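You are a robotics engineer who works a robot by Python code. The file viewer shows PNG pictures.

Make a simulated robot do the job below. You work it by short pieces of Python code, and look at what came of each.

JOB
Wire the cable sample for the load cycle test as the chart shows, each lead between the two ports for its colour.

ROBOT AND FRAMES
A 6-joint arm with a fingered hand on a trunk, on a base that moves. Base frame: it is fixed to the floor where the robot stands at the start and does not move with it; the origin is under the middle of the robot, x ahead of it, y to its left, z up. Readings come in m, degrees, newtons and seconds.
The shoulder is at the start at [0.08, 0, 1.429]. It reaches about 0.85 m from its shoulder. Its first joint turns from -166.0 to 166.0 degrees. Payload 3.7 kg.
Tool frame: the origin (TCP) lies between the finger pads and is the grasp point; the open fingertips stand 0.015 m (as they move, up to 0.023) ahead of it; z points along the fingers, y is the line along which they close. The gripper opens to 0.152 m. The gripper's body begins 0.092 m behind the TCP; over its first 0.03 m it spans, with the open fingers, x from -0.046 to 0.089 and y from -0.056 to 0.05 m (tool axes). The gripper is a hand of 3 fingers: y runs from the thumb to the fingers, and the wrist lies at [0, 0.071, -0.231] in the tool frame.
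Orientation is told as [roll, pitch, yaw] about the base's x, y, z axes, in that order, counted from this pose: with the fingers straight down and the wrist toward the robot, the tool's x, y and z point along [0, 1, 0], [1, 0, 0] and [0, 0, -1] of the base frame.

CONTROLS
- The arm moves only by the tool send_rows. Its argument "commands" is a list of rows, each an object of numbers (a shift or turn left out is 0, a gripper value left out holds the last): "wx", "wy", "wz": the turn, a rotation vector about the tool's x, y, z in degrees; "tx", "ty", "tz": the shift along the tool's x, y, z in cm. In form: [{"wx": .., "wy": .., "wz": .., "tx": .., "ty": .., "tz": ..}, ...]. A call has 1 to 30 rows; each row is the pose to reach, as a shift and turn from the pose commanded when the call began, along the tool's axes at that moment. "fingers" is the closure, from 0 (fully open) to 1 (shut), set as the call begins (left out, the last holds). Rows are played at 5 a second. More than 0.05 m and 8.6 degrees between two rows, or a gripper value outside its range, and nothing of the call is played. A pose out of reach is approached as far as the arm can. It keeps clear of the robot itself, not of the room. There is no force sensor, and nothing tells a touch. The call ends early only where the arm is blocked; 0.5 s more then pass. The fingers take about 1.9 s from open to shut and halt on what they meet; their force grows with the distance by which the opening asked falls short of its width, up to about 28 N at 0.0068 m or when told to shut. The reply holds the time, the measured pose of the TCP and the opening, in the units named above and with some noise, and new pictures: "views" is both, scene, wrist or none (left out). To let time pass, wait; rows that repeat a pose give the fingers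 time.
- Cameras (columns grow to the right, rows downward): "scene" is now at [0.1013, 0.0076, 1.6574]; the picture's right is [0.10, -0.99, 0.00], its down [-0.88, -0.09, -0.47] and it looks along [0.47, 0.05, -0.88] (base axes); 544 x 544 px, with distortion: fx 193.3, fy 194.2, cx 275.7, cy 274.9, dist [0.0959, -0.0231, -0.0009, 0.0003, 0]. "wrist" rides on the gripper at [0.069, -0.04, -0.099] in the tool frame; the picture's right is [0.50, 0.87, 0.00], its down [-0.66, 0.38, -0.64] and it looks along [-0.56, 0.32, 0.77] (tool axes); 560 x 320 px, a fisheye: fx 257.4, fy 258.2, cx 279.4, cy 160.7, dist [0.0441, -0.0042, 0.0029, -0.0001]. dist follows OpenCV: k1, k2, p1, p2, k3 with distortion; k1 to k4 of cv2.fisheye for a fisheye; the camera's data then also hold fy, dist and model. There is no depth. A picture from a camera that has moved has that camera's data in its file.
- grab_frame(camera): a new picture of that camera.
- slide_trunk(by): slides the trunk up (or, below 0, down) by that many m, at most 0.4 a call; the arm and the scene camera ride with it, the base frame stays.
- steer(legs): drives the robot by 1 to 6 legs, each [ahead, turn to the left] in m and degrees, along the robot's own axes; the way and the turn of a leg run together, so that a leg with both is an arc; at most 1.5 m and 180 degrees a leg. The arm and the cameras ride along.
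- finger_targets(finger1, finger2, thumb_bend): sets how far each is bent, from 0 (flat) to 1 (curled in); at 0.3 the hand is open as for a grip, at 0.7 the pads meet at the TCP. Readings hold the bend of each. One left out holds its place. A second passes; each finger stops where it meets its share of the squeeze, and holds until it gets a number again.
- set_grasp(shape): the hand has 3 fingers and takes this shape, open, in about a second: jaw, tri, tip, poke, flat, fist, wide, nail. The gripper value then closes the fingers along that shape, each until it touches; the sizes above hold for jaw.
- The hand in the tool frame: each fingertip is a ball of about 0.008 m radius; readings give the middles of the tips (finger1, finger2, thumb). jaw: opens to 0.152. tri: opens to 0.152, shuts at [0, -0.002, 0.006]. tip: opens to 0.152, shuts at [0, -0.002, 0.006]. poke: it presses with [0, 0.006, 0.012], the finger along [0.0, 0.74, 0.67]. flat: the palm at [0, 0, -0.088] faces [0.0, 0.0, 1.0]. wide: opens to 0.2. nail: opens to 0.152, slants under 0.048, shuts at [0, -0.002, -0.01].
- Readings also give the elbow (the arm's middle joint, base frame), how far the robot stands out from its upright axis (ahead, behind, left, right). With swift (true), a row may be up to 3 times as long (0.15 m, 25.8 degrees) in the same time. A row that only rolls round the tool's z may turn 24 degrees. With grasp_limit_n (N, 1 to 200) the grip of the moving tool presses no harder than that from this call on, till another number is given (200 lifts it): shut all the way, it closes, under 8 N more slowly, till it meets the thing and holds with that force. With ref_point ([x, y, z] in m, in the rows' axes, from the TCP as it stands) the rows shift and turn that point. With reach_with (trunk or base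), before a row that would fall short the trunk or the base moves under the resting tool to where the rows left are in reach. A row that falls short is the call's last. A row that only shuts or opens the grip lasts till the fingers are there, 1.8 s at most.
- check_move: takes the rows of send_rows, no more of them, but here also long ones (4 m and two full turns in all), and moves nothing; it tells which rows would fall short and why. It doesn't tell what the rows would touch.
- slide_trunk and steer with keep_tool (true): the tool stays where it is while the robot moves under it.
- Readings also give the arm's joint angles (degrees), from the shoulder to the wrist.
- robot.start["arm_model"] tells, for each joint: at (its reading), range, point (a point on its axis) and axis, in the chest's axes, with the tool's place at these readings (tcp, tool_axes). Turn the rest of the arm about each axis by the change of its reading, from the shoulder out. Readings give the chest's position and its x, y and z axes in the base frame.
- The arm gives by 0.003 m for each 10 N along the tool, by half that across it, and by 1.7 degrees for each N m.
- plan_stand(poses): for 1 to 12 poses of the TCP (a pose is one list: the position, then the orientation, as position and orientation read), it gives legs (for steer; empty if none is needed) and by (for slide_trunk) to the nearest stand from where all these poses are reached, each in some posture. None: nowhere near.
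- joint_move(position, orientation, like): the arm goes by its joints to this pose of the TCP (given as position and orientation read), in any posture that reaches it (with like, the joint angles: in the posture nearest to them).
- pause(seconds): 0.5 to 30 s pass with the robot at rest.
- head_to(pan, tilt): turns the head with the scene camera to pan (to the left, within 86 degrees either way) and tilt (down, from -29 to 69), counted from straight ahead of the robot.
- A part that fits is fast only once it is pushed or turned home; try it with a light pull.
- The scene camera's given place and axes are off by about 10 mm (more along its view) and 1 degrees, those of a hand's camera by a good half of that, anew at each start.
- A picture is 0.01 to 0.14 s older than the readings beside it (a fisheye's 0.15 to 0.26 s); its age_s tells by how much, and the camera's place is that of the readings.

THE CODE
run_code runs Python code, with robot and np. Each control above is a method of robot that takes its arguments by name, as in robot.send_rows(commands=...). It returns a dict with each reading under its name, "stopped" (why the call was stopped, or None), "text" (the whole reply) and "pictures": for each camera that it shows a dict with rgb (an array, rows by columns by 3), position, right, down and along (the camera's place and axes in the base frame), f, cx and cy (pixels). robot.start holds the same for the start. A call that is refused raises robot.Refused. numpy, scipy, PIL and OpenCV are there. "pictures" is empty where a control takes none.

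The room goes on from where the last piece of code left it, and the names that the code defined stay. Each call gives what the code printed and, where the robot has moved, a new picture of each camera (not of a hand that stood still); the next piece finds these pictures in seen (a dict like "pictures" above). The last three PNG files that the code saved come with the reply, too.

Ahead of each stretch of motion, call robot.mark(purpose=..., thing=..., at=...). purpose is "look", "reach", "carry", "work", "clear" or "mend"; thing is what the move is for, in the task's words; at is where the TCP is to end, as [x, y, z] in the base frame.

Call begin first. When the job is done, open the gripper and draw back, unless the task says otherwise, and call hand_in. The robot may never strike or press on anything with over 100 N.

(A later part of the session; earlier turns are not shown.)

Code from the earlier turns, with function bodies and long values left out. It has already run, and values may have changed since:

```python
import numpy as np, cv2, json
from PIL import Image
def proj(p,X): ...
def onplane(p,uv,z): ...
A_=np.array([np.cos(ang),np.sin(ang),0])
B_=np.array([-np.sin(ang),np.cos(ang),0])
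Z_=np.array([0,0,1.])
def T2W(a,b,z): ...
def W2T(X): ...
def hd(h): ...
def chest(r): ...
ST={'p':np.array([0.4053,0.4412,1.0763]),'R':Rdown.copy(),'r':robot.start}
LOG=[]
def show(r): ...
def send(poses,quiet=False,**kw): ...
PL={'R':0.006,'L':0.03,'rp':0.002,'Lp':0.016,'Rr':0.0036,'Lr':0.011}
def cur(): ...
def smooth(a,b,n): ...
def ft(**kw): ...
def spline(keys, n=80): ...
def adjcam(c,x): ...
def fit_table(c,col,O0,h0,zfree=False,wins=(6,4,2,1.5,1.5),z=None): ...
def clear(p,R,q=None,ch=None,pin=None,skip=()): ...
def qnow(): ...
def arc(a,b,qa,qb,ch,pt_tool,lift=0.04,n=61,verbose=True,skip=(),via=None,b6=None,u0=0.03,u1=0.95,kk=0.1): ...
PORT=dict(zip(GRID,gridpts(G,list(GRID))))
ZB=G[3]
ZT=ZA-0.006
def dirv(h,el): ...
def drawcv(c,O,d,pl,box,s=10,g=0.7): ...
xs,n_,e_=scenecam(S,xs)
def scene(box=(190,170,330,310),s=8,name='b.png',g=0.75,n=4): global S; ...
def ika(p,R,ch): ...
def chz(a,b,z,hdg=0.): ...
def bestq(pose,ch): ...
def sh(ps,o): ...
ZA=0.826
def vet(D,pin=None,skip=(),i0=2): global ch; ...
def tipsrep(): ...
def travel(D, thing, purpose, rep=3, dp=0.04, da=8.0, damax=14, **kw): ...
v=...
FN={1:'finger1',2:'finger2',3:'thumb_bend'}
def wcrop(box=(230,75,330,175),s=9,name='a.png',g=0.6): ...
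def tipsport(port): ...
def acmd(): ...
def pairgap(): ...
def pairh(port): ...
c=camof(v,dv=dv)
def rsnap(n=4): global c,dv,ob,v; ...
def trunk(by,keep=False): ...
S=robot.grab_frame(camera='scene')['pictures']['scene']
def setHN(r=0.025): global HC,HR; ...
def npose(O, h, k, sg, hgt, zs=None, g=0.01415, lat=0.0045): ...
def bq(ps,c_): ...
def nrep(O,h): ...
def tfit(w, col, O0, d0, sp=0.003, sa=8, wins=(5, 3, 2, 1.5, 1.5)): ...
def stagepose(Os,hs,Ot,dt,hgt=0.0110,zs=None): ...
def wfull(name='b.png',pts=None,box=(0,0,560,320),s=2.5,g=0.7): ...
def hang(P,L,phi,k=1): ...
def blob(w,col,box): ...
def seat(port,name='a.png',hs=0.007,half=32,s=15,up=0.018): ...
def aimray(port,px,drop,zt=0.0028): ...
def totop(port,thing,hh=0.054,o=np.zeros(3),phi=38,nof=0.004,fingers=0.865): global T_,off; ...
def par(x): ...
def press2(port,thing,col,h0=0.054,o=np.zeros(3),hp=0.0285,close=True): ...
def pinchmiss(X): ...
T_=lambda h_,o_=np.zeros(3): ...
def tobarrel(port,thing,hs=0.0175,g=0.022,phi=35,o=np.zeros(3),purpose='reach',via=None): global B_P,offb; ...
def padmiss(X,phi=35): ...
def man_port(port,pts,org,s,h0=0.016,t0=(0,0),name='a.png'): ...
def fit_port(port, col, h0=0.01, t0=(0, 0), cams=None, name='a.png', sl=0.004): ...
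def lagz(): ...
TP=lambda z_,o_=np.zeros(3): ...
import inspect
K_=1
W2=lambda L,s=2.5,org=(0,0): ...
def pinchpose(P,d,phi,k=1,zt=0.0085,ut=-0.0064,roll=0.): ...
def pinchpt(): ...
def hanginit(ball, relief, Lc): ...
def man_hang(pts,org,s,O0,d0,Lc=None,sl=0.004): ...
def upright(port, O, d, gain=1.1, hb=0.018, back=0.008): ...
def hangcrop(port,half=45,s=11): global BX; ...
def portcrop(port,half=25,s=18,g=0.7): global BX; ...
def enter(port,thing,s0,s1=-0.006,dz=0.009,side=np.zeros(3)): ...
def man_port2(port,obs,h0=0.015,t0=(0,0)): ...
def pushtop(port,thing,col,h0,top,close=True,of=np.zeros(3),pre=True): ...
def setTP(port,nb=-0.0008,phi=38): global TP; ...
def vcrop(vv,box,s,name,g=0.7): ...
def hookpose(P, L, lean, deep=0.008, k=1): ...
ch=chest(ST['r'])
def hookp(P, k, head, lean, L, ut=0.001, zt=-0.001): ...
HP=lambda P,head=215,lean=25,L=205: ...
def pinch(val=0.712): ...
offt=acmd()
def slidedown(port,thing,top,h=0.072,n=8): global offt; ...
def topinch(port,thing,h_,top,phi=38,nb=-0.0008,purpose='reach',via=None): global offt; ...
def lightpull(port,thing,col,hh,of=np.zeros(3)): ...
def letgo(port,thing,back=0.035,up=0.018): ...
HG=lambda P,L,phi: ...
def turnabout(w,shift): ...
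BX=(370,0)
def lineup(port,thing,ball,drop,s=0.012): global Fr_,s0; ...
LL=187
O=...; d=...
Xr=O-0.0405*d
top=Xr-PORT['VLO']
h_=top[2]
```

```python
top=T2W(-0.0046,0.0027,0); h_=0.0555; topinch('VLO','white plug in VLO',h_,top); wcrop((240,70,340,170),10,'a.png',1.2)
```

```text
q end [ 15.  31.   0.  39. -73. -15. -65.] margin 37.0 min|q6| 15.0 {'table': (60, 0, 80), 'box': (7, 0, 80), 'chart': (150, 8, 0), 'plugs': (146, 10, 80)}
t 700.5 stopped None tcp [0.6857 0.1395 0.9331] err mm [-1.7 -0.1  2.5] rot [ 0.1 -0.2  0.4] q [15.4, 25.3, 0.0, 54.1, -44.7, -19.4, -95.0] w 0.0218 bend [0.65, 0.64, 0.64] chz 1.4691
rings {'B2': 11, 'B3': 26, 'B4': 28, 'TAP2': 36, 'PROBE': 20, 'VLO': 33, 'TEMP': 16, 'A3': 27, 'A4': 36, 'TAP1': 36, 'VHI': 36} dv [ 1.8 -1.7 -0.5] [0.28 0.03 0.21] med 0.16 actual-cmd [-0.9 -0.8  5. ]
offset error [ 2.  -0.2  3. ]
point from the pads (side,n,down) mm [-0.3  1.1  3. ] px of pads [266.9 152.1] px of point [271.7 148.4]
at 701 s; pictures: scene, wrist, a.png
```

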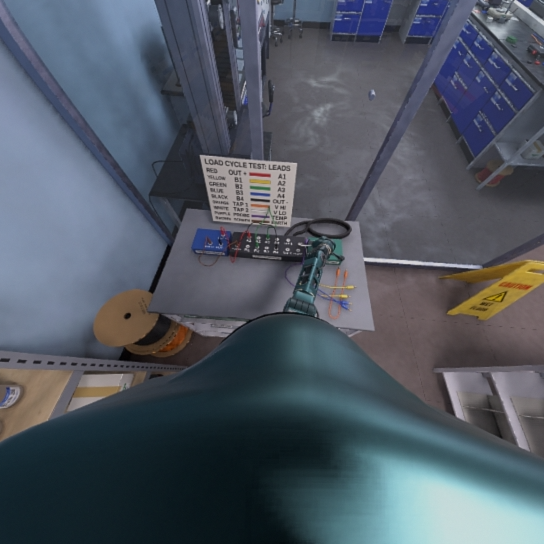

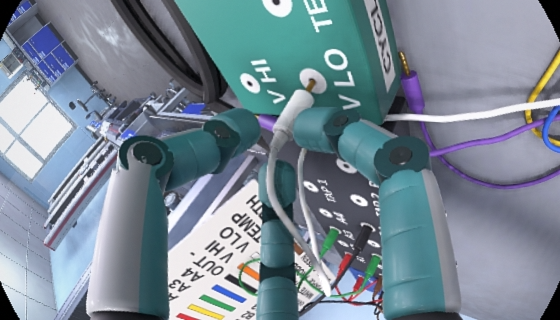

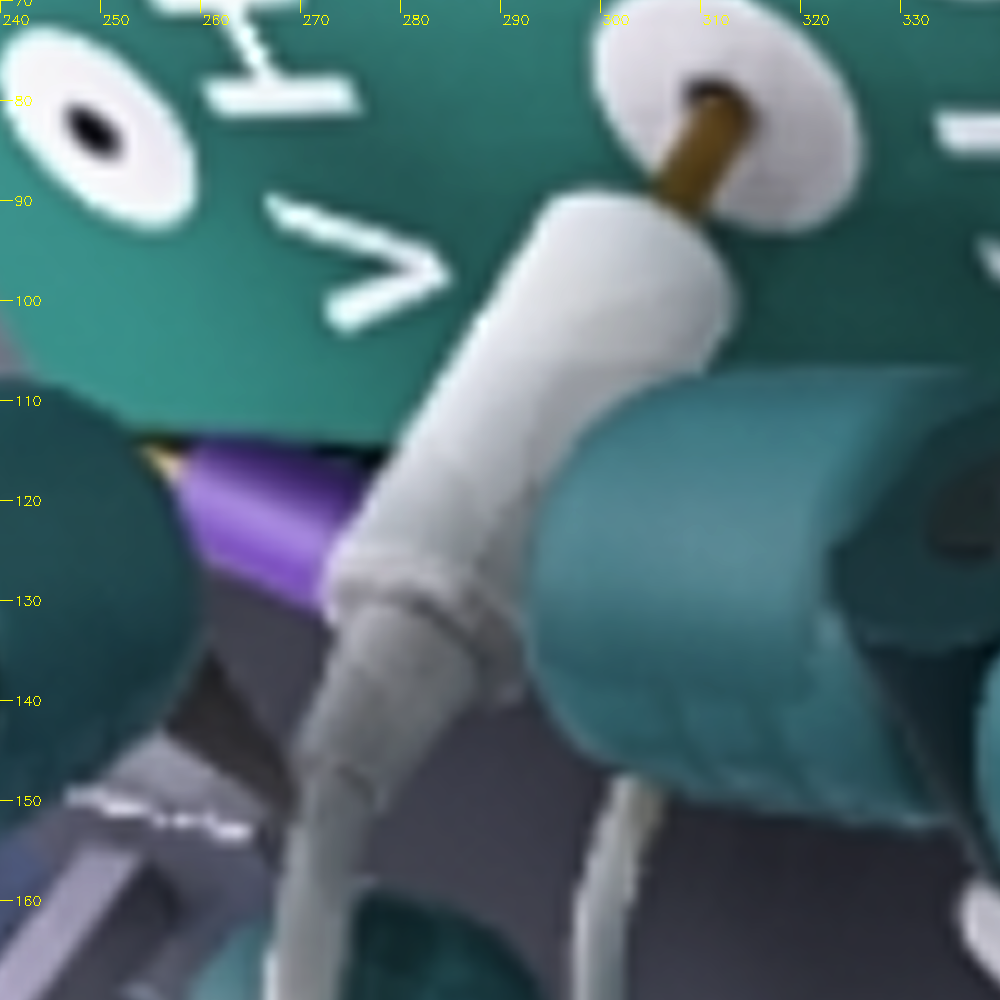

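```python
O,d=man_port('VLO',{'side':[(365,500),(440,378),(515,250),(715,360)],'front':[(600,191),(665,205),(715,245),(738,300)],'back':[(326,590),(350,548),(420,548),(490,590),(522,690)],'rel':[(297,765),(345,770),(390,808)]},(240,70),10,h0=0.0155,t0=(-4,3),name='b.png'); Xr=O-0.0395*d; top=Xr-PORT['VLO']; h_=top[2]; top[2]=0; print(W2T(top),h_); pinchmiss(Xr)
```

```text
manfit [15.8 -5.1  3.3 -0.7  0.1] sd [0.5 0.7 0.7 0.3 0.2] rms 0.73
[-0.0056  0.0028  0.    ] 0.05495165922539624
point from the pads (side,n,down) mm [-0.5  2.1  3.6] px of pads [266.9 152.1] px of point [273.8 148.1]
at 701 s; pictures: b.png
```

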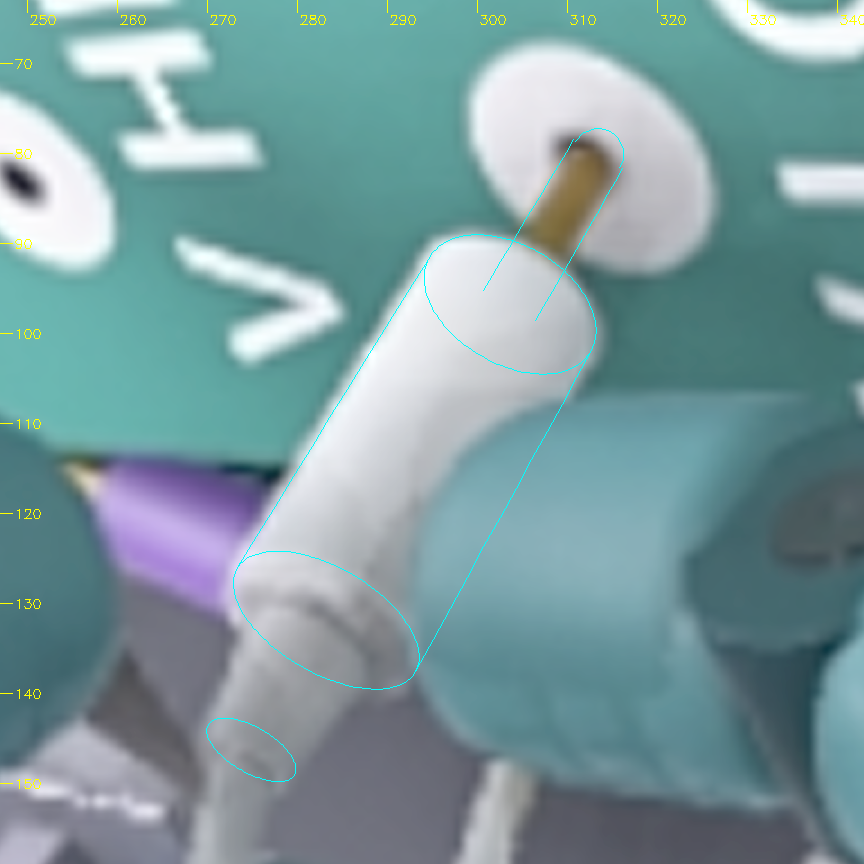

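```python
offt[2]=0.004; setTP('VLO',-0.0015); tg=TP(h_,top); robot.mark(purpose='reach',thing='top of white plug in VLO',at=tg[0].tolist()); send([tg]*3); rsnap(4); pinchmiss(Xr); wcrop((240,70,340,170),10,'a.png',1.2)
```

```text
t 701.2 stopped None tcp [0.681  0.1389 0.9287] err mm [-2.7 -1.   0.6] rot [ 0.2 -0.1  0.6] q [15.5, 24.6, 0.0, 54.4, -45.3, -19.0, -94.4] w 0.0218 bend [0.65, 0.64, 0.64] chz 1.4691
rings {'B2': 21, 'B3': 36, 'B4': 28, 'TAP2': 36, 'PROBE': 29, 'VLO': 34, 'TEMP': 18, 'A3': 25, 'A4': 36, 'TAP1': 28, 'VHI': 36} dv [ 2.2 -0.8  1.1] [ 0.25 -0.08  0.23] med 0.14 actual-cmd [-1.8 -0.3  4. ]
point from the pads (side,n,down) mm [ 0.8 -2.3 -0. ] px of pads [266.9 152.1] px of point [263.2 150.8]
at 701 s; pictures: scene, wrist, a.png
```

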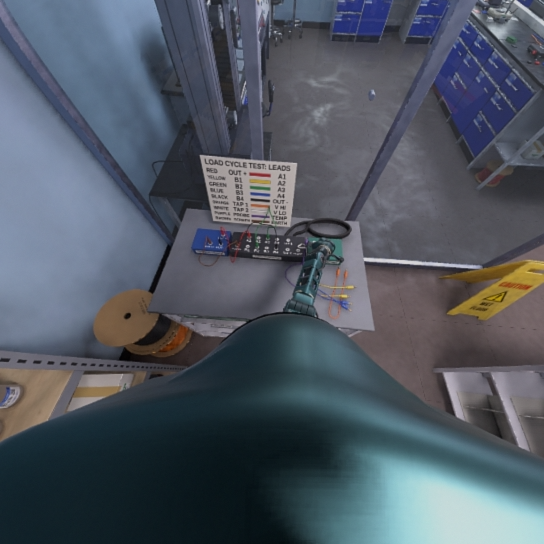

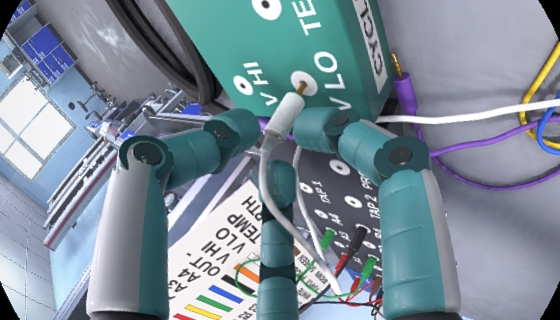

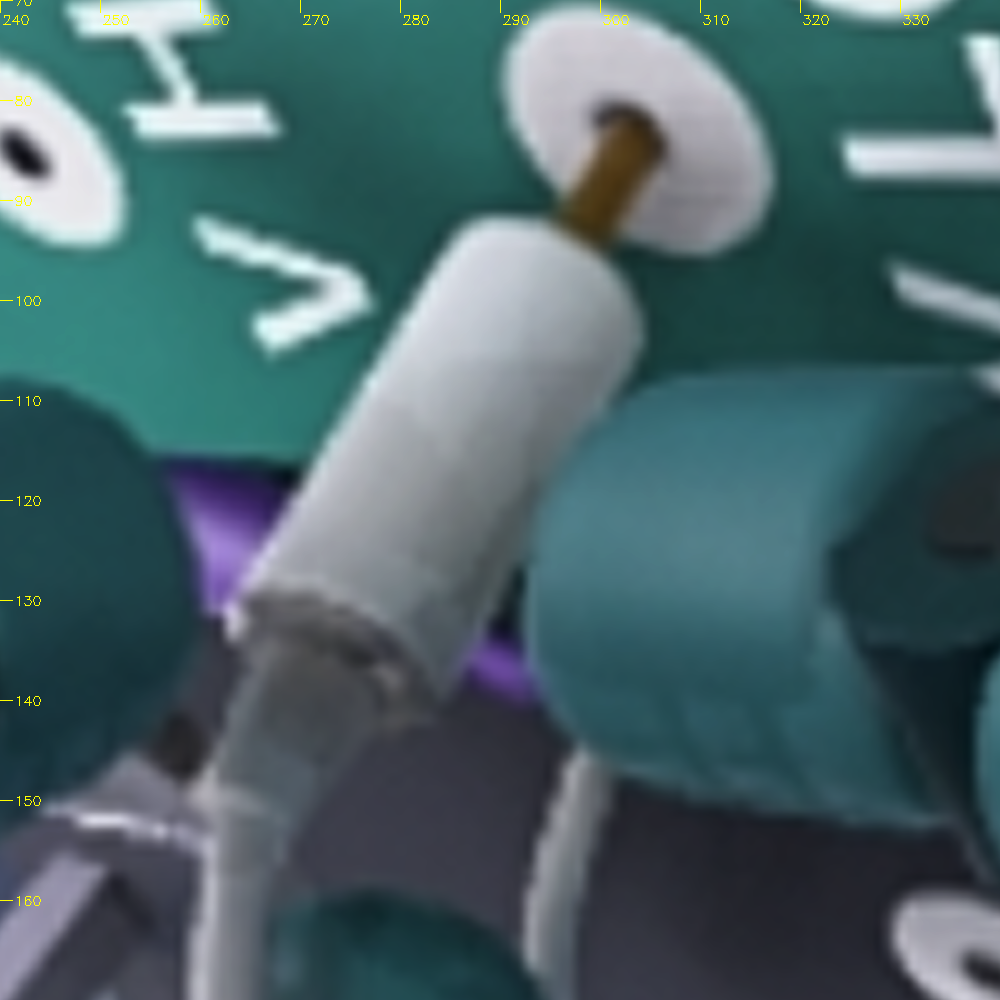

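```python
def pushtop(port,thing,col,h0,top,close=True,of=np.zeros(3),pre=False,deep=0.0265):
    robot.mark(purpose='work',thing='press '+thing+' home',at=TP(0.030)[0].tolist())
    if close:
        if pre and np.linalg.norm(TP(h0,top)[0]-cur()[0])>0.001: send([TP(h0,top)]*2,quiet=True)
        ft(**{FN[j]:0.705 for j in (1,2,3) if j!=K_}); tipsrep(); t_=np.array(ST['r']['fingertips']); rr=[np.hypot(*t_[j-1,:2]) for j in (1,2,3) if j!=K_]
        if pairgap()<0.0155 or abs(rr[0]-rr[1])>0.006: print('pinch not as expected'); rsnap(3); wcrop(g=0.9); return False
    n=hd(LL); z0=ST['r']['position'][2]-cur()[0][2]; lag=lambda:ST['r']['position'][2]-cur()[0][2]-z0
    hs=np.arange(h0-0.003,0.0365,-0.003); k_=[TP(h0,of+0.4*top),TP(h0-0.001,of)]+[TP(x_,of+n*min(0.0006,0.0002*i)) for i,x_ in enumerate(hs)]
    send(k_+[TP(0.036,of+0.0008*n)]*2); tipsrep(); print('lag',round(lag()*1000,1))
    if lag()>0.0105: rsnap(3); tipsport(port); seat(port,hs=0.0,half=45,s=10); print('jam'); return False
    send([TP(0.032,of+0.0012*n),TP(0.029,of+0.0015*n)]+[TP(deep,of+0.002*n)]*3); tipsrep(); print('lag',round(lag()*1000,1)); rsnap(3); tipsport(port); hh=pairh(port); seat(port,hs=0.0,half=45,s=10); Image.open('a.png').save('b.png')
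    if not 0.0345<hh<0.0392: print('height not as at home',hh); return False
    lightpull(port,thing,col,hh+0.0008,of); return True
e=acmd(); offt=np.r_[e[:2],0.004]; setTP('VLO',-0.002); pushtop('VLO','white plug in VLO','white',h_,top)
```

```text
t 702.5 stopped None tcp [0.6803 0.1412 0.9317] err mm [-3.3  1.4  3.6] rot [ 0.1 -0.1  0.4] q [15.5, 24.6, 0.0, 54.6, -45.1, -19.1, -94.6] w 0.0092 bend [0.65, 0.69, 0.7] chz 1.4691
tips r,z [(0.018, 0.0062), (0.0097, 0.0065), (0.0086, 0.0059)]
tips [[15.7, 8.8, 6.2], [-8.6, 4.5, 6.5], [-0.3, -8.6, 5.9]] gap 15.5
t 704.9 stopped None tcp [0.6859 0.136  0.9165] err mm [-3.  -0.3  7.4] rot [ 0.2 -0.8  0.5] q [15.9, 28.0, 0.0, 44.6, -62.6, -14.7, -76.3] w 0.0097 bend [0.65, 0.68, 0.7] chz 1.4701
tips [[15.7, 8.8, 6.2], [-10.0, 6.3, 6.4], [-0.5, -9.8, 6.5]] gap 18.7
lag 3.8
t 706.3 stopped None tcp [0.6868 0.1355 0.9113] err mm [-0.9 -0.7 11.7] rot [ 0.1 -1.2  0.5] q [16.0, 29.2, 0.0, 40.7, -74.2, -13.3, -64.3] w 0.0092 bend [0.65, 0.68, 0.7] chz 1.469
tips [[15.7, 8.8, 6.2], [-9.3, 4.5, 7.1], [0.7, -8.3, 6.5]] gap 16.3
lag 8.1
rings {'B2': 22, 'B3': 34, 'B4': 26, 'TAP2': 36, 'PROBE': 36, 'VLO': 16, 'TEMP': 36, 'A3': 18, 'A4': 36, 'TAP1': 33, 'VHI': 36} dv [ 2.8 -0.7  0. ] [ 0.27 -0.02  0.09] med 0.17 actual-cmd [-0.4 -1.3 12.9]
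tip centres rel port [[-23.8, -4.4, 23.4], [-6.1, 6.8, 37.7], [-6.1, -9.4, 36.7]] pair mid [-6.1 -1.3 37.2]
t 707.7 stopped None tcp [0.686  0.1354 0.9141] err mm [-3.6 -1.   1. ] rot [0.1 0.1 0.4] q [15.8, 27.8, 0.0, 45.1, -60.1, -15.2, -79.0] w 0.0092 bend [0.65, 0.68, 0.7] chz 1.4705
tips [[15.7, 8.8, 6.2], [-9.3, 4.5, 7.1], [0.7, -8.3, 6.5]] gap 16.3
rings {'B2': 19, 'B3': 34, 'B4': 27, 'TAP2': 36, 'PROBE': 36, 'VLO': 17, 'TEMP': 34, 'A3': 22, 'A4': 35, 'TAP1': 33, 'VHI': 36} dv [ 1.4 -0.7  0.5] [ 0.27 -0.05  0.24] med 0.16 actual-cmd [-2.9 -1.1  2.2]
tip centres rel port [[-24.6, -3.9, 26.4], [-6.5, 7.2, 40.3], [-6.6, -9.0, 39.4]] pair mid [-6.6 -0.9 39.8]
rose by 1.8
at 708 s; pictures: scene, wrist, b.png, a.png
```

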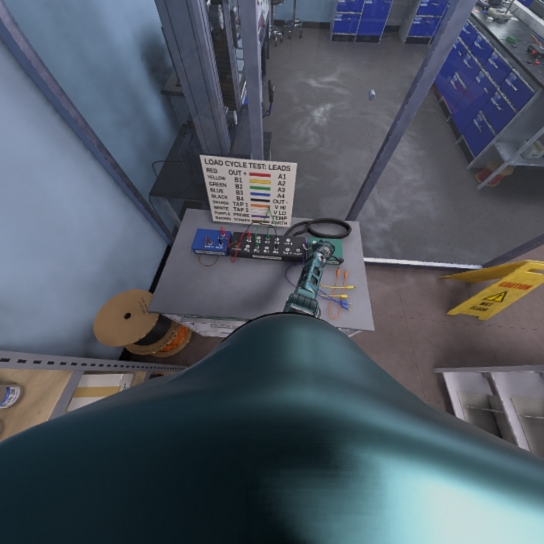

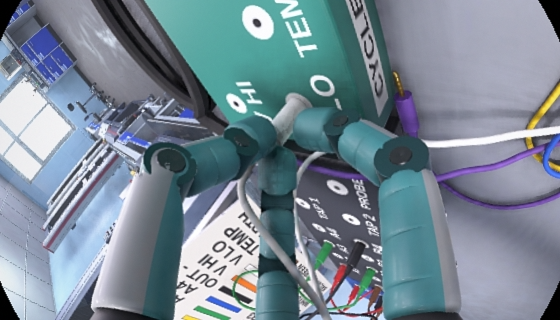

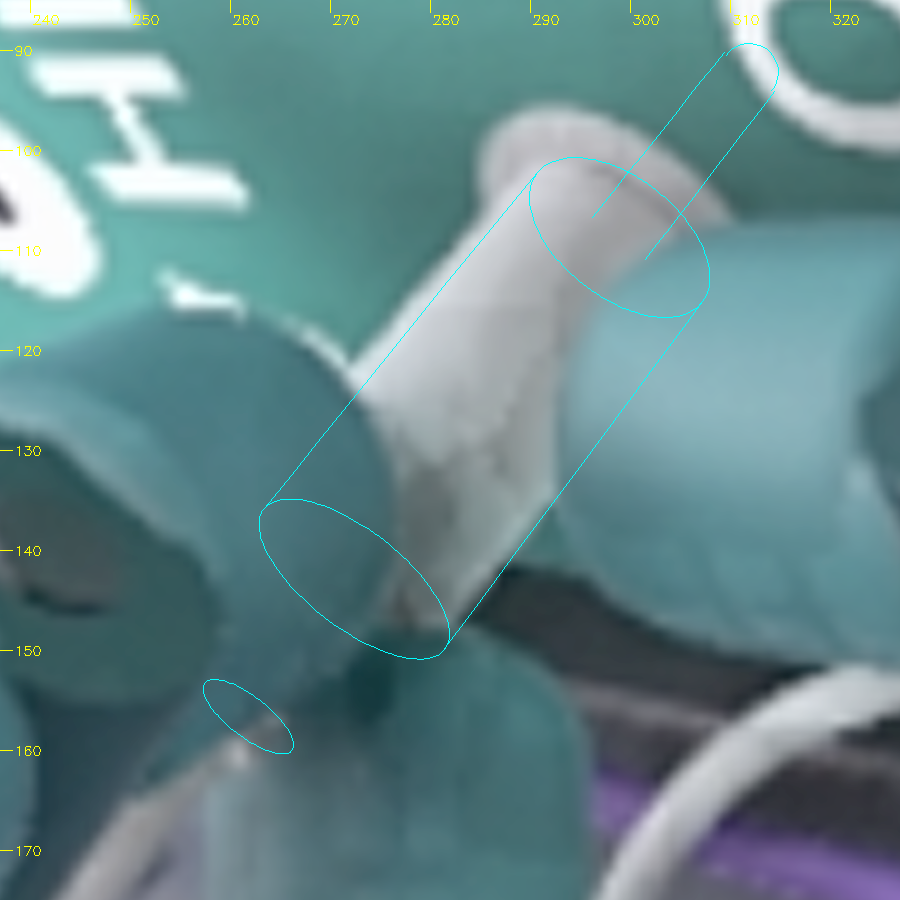

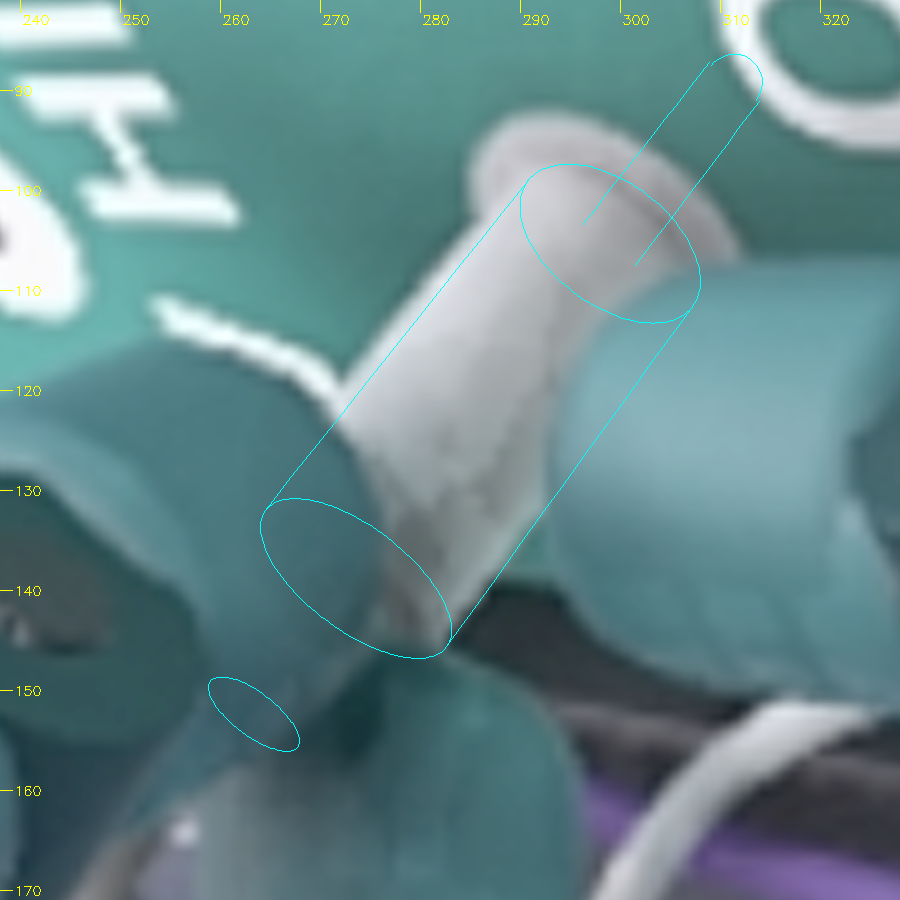

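```python
p0,R0_=cur(); a0=(p0-0.0015*Z_,R0_); a1=(p0+0.11*Z_-0.008*B_,R0_); a2=hang(T2W(0.60,0.09,1.03),180,25)
D=spline([a0,(p0+0.05*Z_+0.002*A_,R0_),a1,a2]); vet(D,skip=('VLO',))
robot.mark(purpose='clear',thing='white plug seated in VLO',at=a2[0].tolist()); send([a0,a0],fingers=0.865,quiet=True); travel(D,'white plug seated in VLO','clear',rep=2,dp=0.03); rsnap(4); v1,c1=v,c; wfull('a.png',g=0.85); scene((230,205,380,335),7,'b.png',n=6); Sc=adjcam(S,xs)
print([ (round(l['time']),l.get('robot x, y, heading')) for i,l in enumerate(LOG) if i==0 or np.abs(np.array(l.get('robot x, y, heading'))-np.array(LOG[i-1].get('robot x, y, heading'))).max()>0.3*0+0.02 and np.abs(np.array(l.get('robot x, y, heading'))[:2]-np.array(LOG[i-1].get('robot x, y, heading'))[:2]).max()>0.02])
```

```text
q end [  21.   19.    0.   94.  -21.  -61. -131.] margin 39.5 min|q6| 15.0 {'table': (67, 0, 2), 'box': (14, 0, 2), 'chart': (151, 8, 8), 'plugs': (149, 10, 2)}
t 710.8 stopped None tcp [0.5942 0.0899 1.0372] err mm [-2.9 -0.1  0.9] rot [-0.2 -0.3  0. ] q [20.9, 18.3, 0.0, 95.6, -20.2, -61.0, -131.4] w 0.022 bend [0.65, 0.64, 0.64] chz 1.4705
rings {'TAP2': 36, 'VLO': 27, 'TEMP': 36, 'VHI': 36} dv [2.1 0.4 2.2] [ 0.02 -0.08  0.03] med 0.1 actual-cmd [-0.6 -0.1  5. ]
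[(2, [-0.0003, 0.0045, -0.1]), (40, [0.2058, 0.3614, -28.1]), (441, [0.1508, 0.2495, -27.5])]
at 711 s; pictures: scene, wrist, a.png, b.png
```

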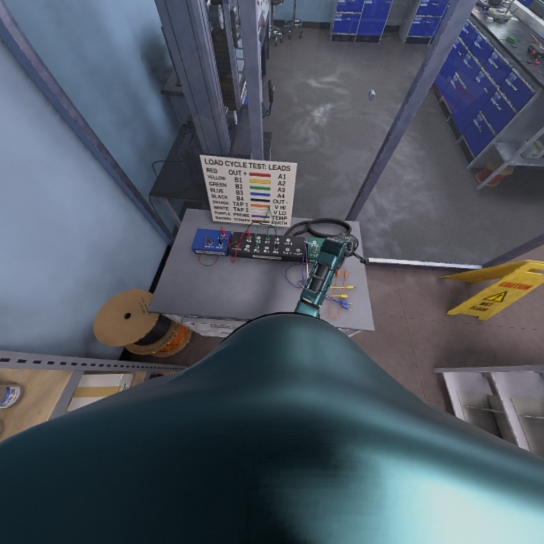

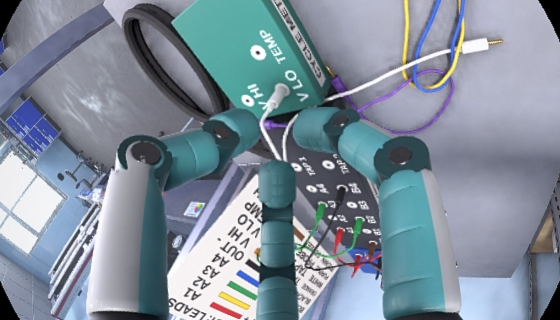

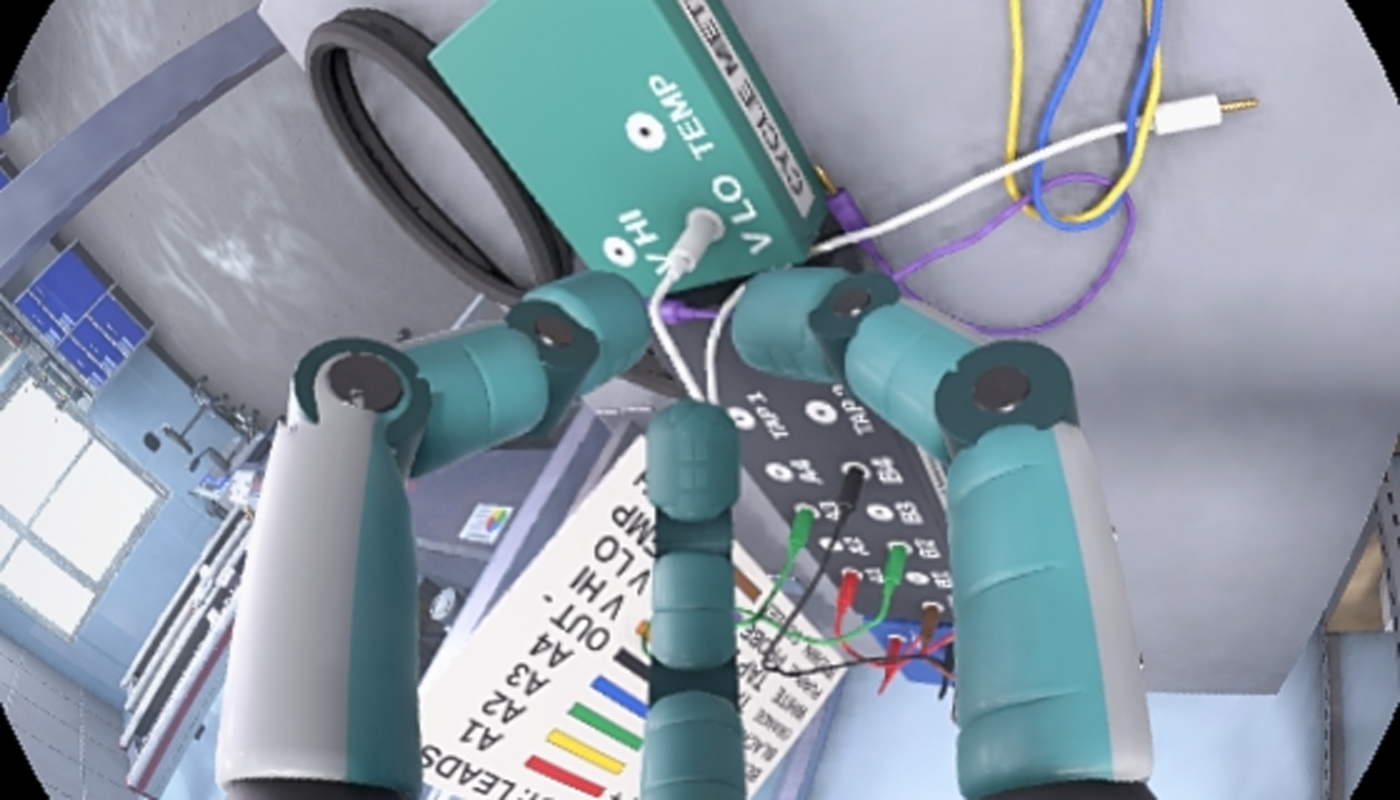

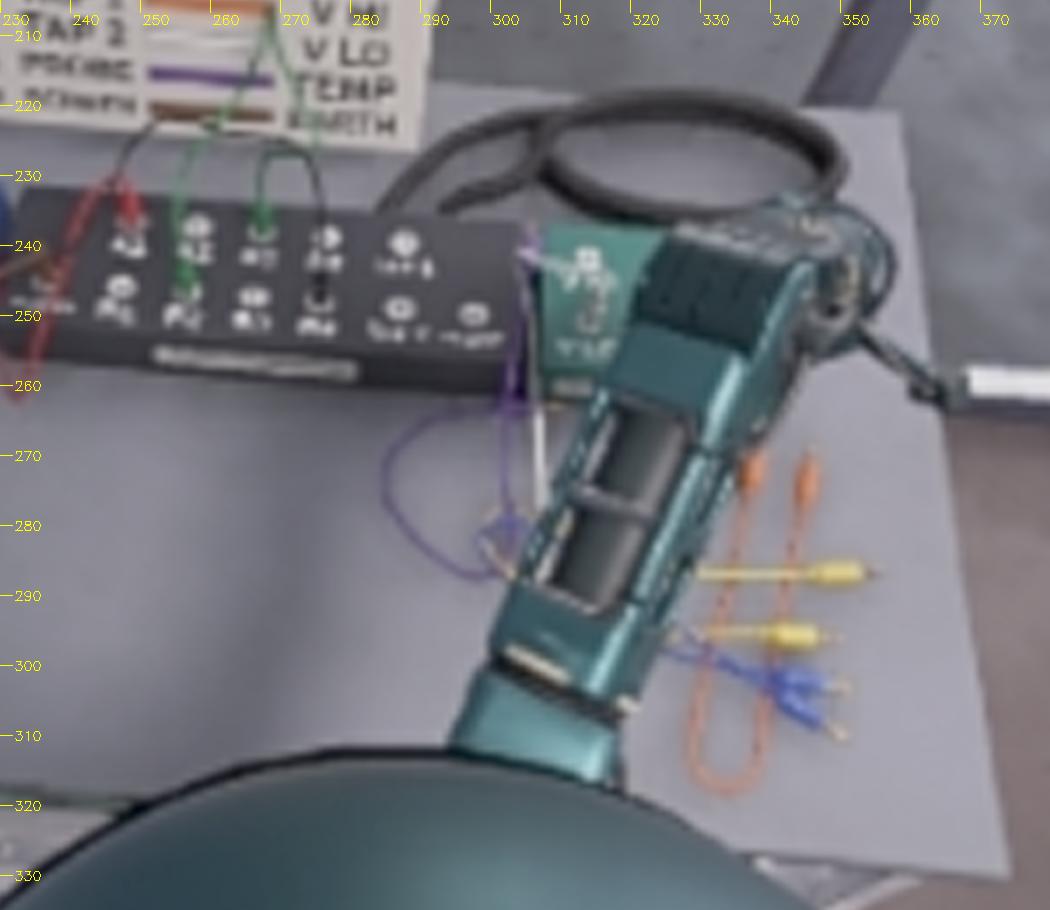

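```python
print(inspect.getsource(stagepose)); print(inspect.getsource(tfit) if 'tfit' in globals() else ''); print(W2T(np.r_[ST['r']['robot x, y, heading'][:2],0]),ST['r']['robot x, y, heading'], np.degrees(np.arctan2(A_[1],A_[0])))
keys={'or2':npose(T2W(0.623,-0.042,ZA),-8,3,1,0.0097),'ye':npose(T2W(0.53,-0.06,ZA),-88,3,1,0.0097),'bl':npose(T2W(0.41,-0.05,ZA),-100,3,1,0.0097),
 'stage':npose(T2W(0.70,0.025,ZB+0.006),-10,3,1,0.011,zs=ZB),'stage25':npose(T2W(0.70,0.025,ZB+0.006),-28,3,1,0.011,zs=ZB),'pin':pinchpose(T2W(0.63,0.035,0.868),dirv(-10,15),45)}
for k_,L in (('VHI',190),('TAP1',200),('A2',205),('A4',205),('B1',195),('TEMP',190)): keys['h'+k_]=hang(PORT[k_]+0.14*Z_,L,40); keys['p'+k_]=hang(PORT[k_]+0.025*Z_,L,38)
for b_ in (0.08,0.14):
  for z in (1.25,1.30,1.36):
    c_=chz(0.03,b_,z); print(b_,z,{k:(lambda x:None if x[0] is None else round(x[1]))(bestq(ps,c_)) for k,ps in keys.items()})
```

```text
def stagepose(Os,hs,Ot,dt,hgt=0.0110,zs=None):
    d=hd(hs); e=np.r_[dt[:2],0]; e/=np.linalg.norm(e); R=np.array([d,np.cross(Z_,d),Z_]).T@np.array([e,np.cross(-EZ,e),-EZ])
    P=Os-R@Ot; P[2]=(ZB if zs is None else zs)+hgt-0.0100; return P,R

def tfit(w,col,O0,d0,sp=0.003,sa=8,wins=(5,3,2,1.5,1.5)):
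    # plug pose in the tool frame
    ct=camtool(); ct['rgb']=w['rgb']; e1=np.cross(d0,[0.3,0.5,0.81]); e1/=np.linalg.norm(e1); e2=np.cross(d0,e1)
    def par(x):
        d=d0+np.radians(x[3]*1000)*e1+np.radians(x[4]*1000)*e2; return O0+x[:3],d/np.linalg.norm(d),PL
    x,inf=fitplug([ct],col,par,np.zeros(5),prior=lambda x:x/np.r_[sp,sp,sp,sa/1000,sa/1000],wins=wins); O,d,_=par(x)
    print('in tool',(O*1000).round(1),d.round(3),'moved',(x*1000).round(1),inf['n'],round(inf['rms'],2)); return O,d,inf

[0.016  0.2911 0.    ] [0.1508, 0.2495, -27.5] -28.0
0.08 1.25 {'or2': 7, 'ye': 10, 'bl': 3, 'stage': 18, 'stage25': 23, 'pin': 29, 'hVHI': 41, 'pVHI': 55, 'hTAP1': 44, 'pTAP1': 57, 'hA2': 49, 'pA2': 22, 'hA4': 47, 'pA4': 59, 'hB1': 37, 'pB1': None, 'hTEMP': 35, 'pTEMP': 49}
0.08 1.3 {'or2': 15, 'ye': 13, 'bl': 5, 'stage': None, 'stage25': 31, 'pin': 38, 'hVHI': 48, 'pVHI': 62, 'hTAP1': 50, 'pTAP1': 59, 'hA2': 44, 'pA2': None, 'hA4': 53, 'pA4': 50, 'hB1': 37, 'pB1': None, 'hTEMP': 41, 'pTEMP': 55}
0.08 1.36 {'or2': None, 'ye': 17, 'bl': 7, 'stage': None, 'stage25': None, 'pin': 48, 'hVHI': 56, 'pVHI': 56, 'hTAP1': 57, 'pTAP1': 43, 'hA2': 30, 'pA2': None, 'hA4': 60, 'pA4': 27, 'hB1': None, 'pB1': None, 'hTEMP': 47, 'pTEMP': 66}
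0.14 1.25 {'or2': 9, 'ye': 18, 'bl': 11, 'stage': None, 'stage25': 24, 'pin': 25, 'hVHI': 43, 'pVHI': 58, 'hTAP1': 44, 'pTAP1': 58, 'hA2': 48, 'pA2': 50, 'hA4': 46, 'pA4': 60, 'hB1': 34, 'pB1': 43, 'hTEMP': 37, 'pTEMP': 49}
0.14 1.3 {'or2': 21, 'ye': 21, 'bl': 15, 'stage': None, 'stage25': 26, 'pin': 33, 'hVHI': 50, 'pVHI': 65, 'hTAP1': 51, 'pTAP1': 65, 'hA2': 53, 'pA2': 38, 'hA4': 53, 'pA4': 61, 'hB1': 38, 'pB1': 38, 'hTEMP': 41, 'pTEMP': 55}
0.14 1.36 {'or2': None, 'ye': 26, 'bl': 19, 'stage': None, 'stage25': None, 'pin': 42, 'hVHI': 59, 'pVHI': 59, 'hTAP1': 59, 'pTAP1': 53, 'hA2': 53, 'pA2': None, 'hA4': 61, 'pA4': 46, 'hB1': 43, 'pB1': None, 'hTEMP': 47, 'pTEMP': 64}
at 711 s; pictures: none, as the robot has not moved
```

```python
th=70; Rr_=0.151/(2*(1-np.cos(np.radians(th)))); leg=Rr_*np.radians(th); back=2*Rr_*np.sin(np.radians(th)); print(leg,back)
hvO=npose(T2W(0.623,-0.042,ZA),-8,3,1,0.06)
robot.mark(purpose='reach',thing='orange plug',at=hvO[0].tolist())
r=robot.steer(legs=[[-leg,th],[-leg,-th-0.5],[back+0.012,0]]); print(r['text'][:600]); ST['r']=r; LOG.append({k:x for k,x in r.items() if k!='pictures'})
print(W2T(np.r_[r['robot x, y, heading'][:2],0]),r['robot x, y, heading'],r['stands out'])
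```

```text
0.14018765169213238 0.2156503490180593
time: 719.3
position: [0.5025, -0.3504, 1.0373]
orientation: [-22.3, 12.2, 89.1]
grip_width: 0.022
shape: jaw
bend: [0.65, 0.64, 0.64]
fingertips: [[0.0157, 0.0088, 0.0062], [-0.0169, 0.0105, 0.006], [0.0003, -0.0188, 0.0066]]
joint angles: [21.1, 18.5, 0.0, 95.4, -19.7, -61.1, -131.8]
elbow: [0.2501, -0.0425, 1.1563]
trunk travel left (down, up): [-0.83, 0.01]
robot x, y, heading: [0.0927, 0.1052, -28.5]
stands out: [0.606, 0.268, 0.304, 0.304]
chest position: [0.0914, 0.1049, 1.4698]
chest axes: [[0.8781, -0.4785, 0.0004], [0.4785, 0.8781, 0.0], [-0.0003, 0.0002, 1.0]]
head pan, tilt: [5.9, 
[0.0325 0.1364 0.    ] [0.0927, 0.1052, -28.5] [0.606, 0.268, 0.304, 0.304]
at 719 s; pictures: scene, wrist
```

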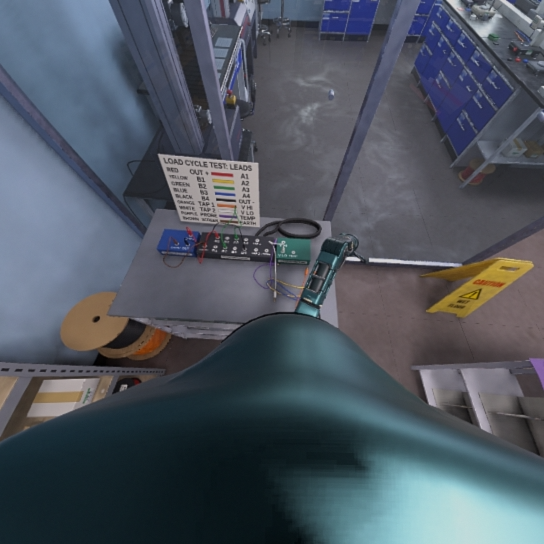

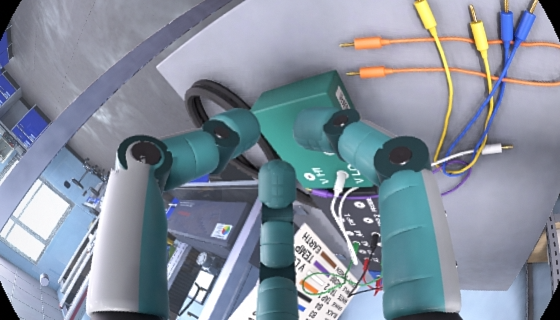

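```python
old=[l for l in LOG[:-1]][-1]; c0=chest(old); cN=chest(ST['r']); Rd=cN[1]@c0[1].T; ST['p']=cN[0]+Rd@(ST['p']-c0[0]); ST['R']=Rd@ST['R']; show(ST['r']); ch=chest(ST['r'])
rsnap(4); v1,c1=v,c; wfull('a.png',box=(240,0,560,200),s=4,g=0.9)
```

```text
t 719.3 stopped None tcp [ 0.6082 -0.0735  1.0373] err mm [-2.1 -0.9  1.4] rot [ 0.1 -0.2  0.3] q [21.1, 18.5, 0.0, 95.4, -19.7, -61.1, -131.8] w 0.022 bend [0.65, 0.64, 0.64] chz 1.4698
rings {'VLO': 28, 'TEMP': 8} dv [ 3.4 -1.9  1.3] [-0.01 -0.05 -0.06] med 0.11 actual-cmd [ 1.  -1.9  4.9]
at 719 s; pictures: a.png
```

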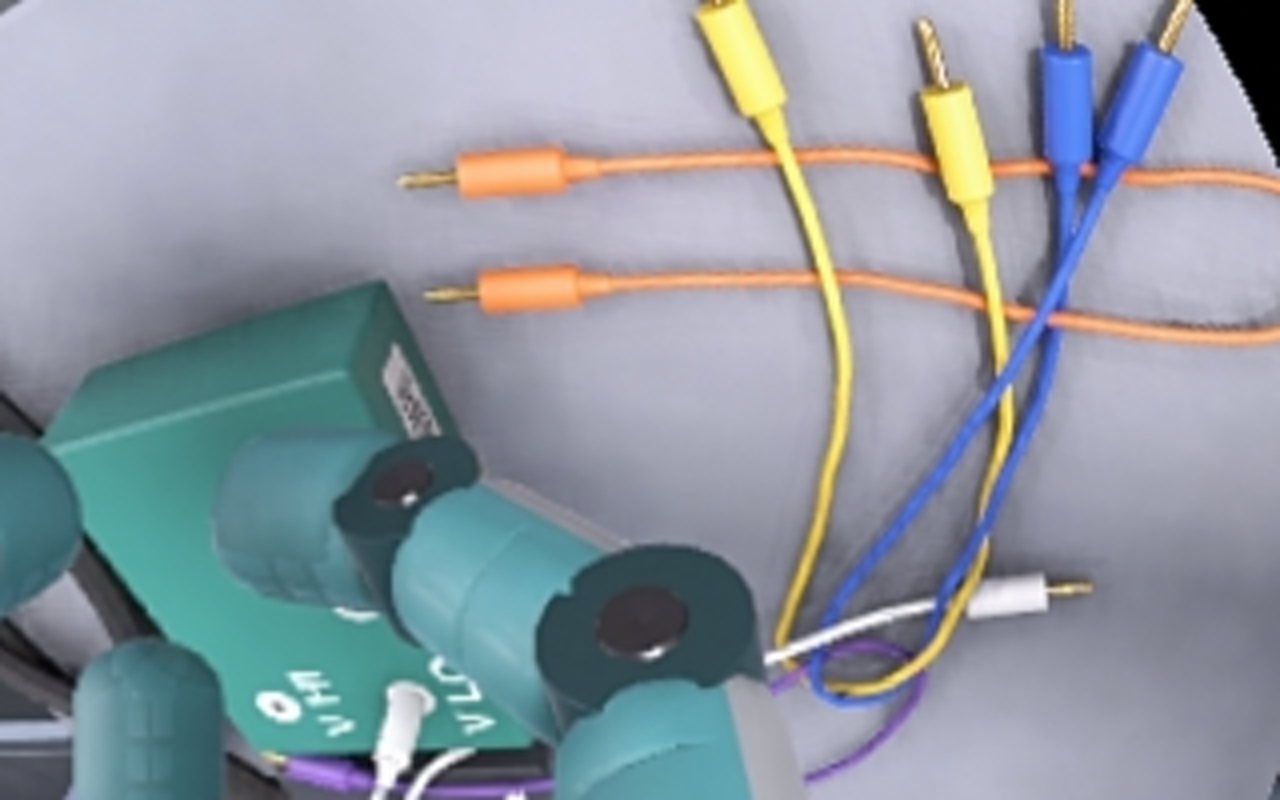

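```python
X=onplane(c,np.array(W2([(458,175),(565,170),(480,292),(580,287)],4,(240,0))),ZA); print(W2T(X).round(4)); print(W2T(onplane(c,np.array(W2([(385,283)],4,(240,0))),ZT)).round(3),W2T(onplane(c,np.array(W2([(345,370),(45,445)],4,(240,0))),ZB)).round(3))
dd=W2T(X[0]-X[1]); hO=np.degrees(np.arctan2(dd[1],dd[0])); OO,hO,inf=fit_table(c,'orange',X[0],hO); print(W2T(OO),hO)
tgN=npose(OO,hO,3,1,0.045); dz=0.17; up=(tgN[0]+dz*Z_,tgN[1]); qb,m=bestq(up,ch); qa=qnow(); print(qa.round(),[q.round() for q in ika(*up,ch)])
setHN(0.025); D=arc(cur(),up,qa,qb,ch,np.array([0,0,0.0]),lift=0.0,b6=0); m_,c_=vet(D); print(clear(*npose(OO,hO,3,1,0.0097)))
```

```text
[[ 0.6242 -0.0369  0.826 ]
 [ 0.5939 -0.0295  0.826 ]
 [ 0.6327  0.0021  0.826 ]
 [ 0.602   0.0083  0.826 ]]
[[ 0.664 -0.006  0.82 ]] [[ 0.663 -0.008  0.873]
 [ 0.782 -0.01   0.873]]
[ 0.6234 -0.0363  0.826 ] -12.067560122936767
[  21.   18.    0.   95.  -20.  -61. -132.] [array([  26.,   48.,    0.,   48.,   40., -103.,   82.]), array([  26.,   48.,    0.,   48., -140.,  103.,  -98.])]
q end [  26.   48.    0.   48.   40. -103.   82.] margin 7 min|q6| 61.0 max dq 5.6 {'table': (165, 16, 27), 'box': (138, 14, 32), 'chart': (284, 19, 48), 'plugs': (183, 14, 60)}
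q end [  26.   48.    0.   48.   40. -103.   82.] margin 6.7 min|q6| 61.0 {'table': (165, 16, 27), 'box': (138, 14, 32), 'chart': (284, 19, 48), 'plugs': (183, 14, 60)}
{'table': (1, 0), 'box': (16, 16), 'chart': (293, 19), 'plugs': (122, 16)}
at 719 s; pictures: none, as the robot has not moved
```

```python
def shape(s):
    r=robot.set_grasp(shape=s); ST['r']=r; LOG.append({k:x for k,x in r.items() if k!='pictures'}); show(r)
robot.mark(purpose='reach',thing='orange plug',at=tgN[0].tolist()); shape('nail')
if travel(D,'orange plug','reach',rep=1,fingers=0.79):
    robot.mark(purpose='reach',thing='orange plug',at=tgN[0].tolist()); trunk(-dz); ch=chest(ST['r']); rsnap(5); tipsrep()
    OO2,hO2,inf=fit_table(c,'orange',OO,hO); print(W2T(OO2),hO2,inf['n'],inf['rms']); nrep(OO2,hO2); u=proj(c,OO2-0.014*hd(hO2))[0].round().astype(int); Image.fromarray(drawcv(c,OO2,hd(hO2),PL,np.array([u[0]-45,u[1]-45,u[0]+45,u[1]+45]),10)).save('a.png')
```

```text
t 720.2 stopped None tcp [ 0.6085 -0.0736  1.0372] err mm [-1.8 -1.   1.3] rot [ 0.1 -0.2  0.3] q [21.1, 18.5, 0.0, 95.4, -19.7, -61.1, -131.8] w 0.1428 bend [0.31, 0.3, 0.32] chz 1.4698
t 726.5 stopped None tcp [ 0.6057 -0.0373  1.0268] err mm [-2.9  0.4  1.8] rot [ 0.5 -0.1  0.3] q [26.3, 47.2, 0.0, 49.0, 40.3, -104.5, 82.5] w 0.0301 bend [0.67, 0.67, 0.53] chz 1.4694
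t 729.2 stopped None tcp [ 0.6066 -0.0386  0.8571] err mm [-2.  -0.9  1.4] rot [ 0.4 -0.3  0.4] q [26.3, 47.1, 0.0, 49.3, 40.3, -104.6, 82.4] w 0.0301 bend [0.67, 0.67, 0.53] chz 1.3001
no ports
tips [[20.9, 12.6, -10.2], [-21.3, 11.8, -10.0], [0.4, -23.9, -10.6]] gap 41.8
[ 0.6222 -0.0321  0.826 ] -12.053187497316971 54 0.3337316770238809
tip centres (g,side,height) [[-9.2, -20.0, 50.2], [33.0, -19.5, 49.9], [11.5, 16.3, 50.8]] tool tilt [0.2 0.4]
at 729 s; pictures: scene, wrist, a.png
```

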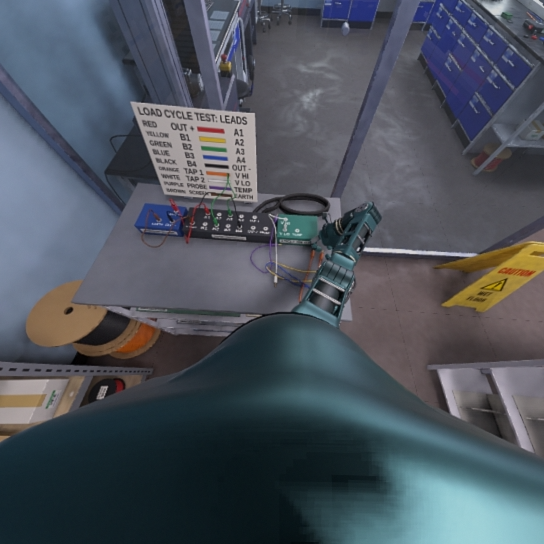

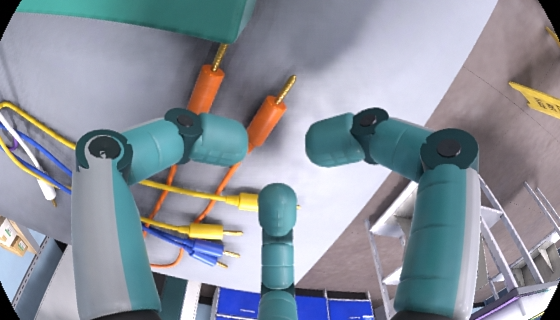

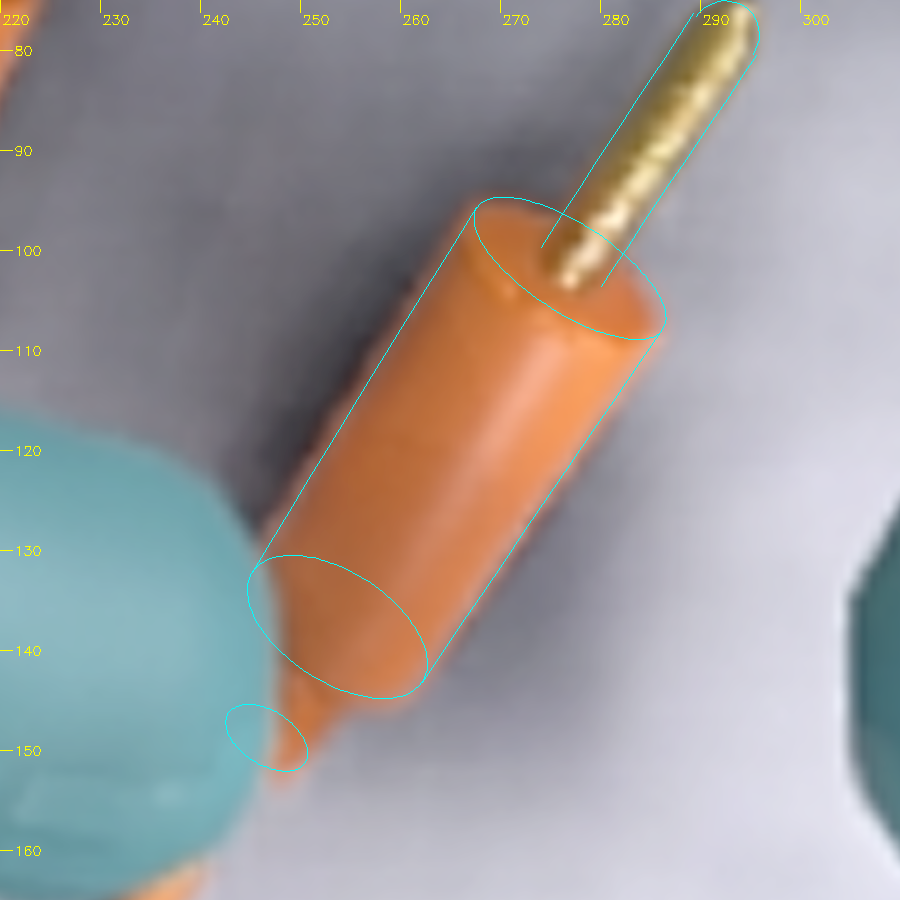

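```python
O3,h3,inf=fit_table(c,'orange',OO2,hO2,zfree=True); print(W2T(O3),h3)
OOm=0.5*(OO+OO2); off=acmd(); tg=sh(npose(OOm,hO2,3,1,0.024),off); robot.mark(purpose='reach',thing='orange plug',at=npose(OOm,hO2,3,1,0.0097)[0].tolist()); send(smooth(cur(),tg,4)+[tg]*2); v2,c2=v,c; rsnap(5)
def nfit(col,O,h,zfree=False,z=None):
    O2,h2,inf=fit_table(c,col,O,h,zfree=zfree,z=z); print(W2T(O2).round(4),round(h2,1),inf['n'],round(inf['rms'],2)); nrep(O2,h2); u=proj(c,O2-0.014*hd(h2))[0].round().astype(int); Image.fromarray(drawcv(c,O2,hd(h2),PL,np.array([u[0]-45,u[1]-45,u[0]+45,u[1]+45]),10)).save('a.png'); return O2,h2
O3,h3=nfit('orange',OO2,hO2,True); O4,h4=nfit('orange',OO2,hO2)
```

```text
[ 0.6225 -0.0319  0.8267] -12.098522262373992
t 730.4 stopped None tcp [ 0.6061 -0.0361  0.8319] err mm [-1.4  0.4  2.2] rot [ 0.4 -0.3  0.4] q [26.2, 47.2, 0.0, 43.6, 39.5, -100.2, 78.8] w 0.0301 bend [0.67, 0.67, 0.53] chz 1.3001
no ports
[ 0.6225 -0.0328  0.8236] -11.7 53 0.41
tip centres (g,side,height) [[-7.8, -18.8, 26.3], [34.4, -17.9, 25.9], [12.6, 17.8, 26.9]] tool tilt [0.3 0.3]
[ 0.6238 -0.0323  0.826 ] -11.9 52 0.47
tip centres (g,side,height) [[-6.8, -19.5, 23.9], [35.4, -18.8, 23.5], [13.8, 17.0, 24.5]] tool tilt [0.3 0.3]
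at 730 s; pictures: scene, wrist, a.png
```

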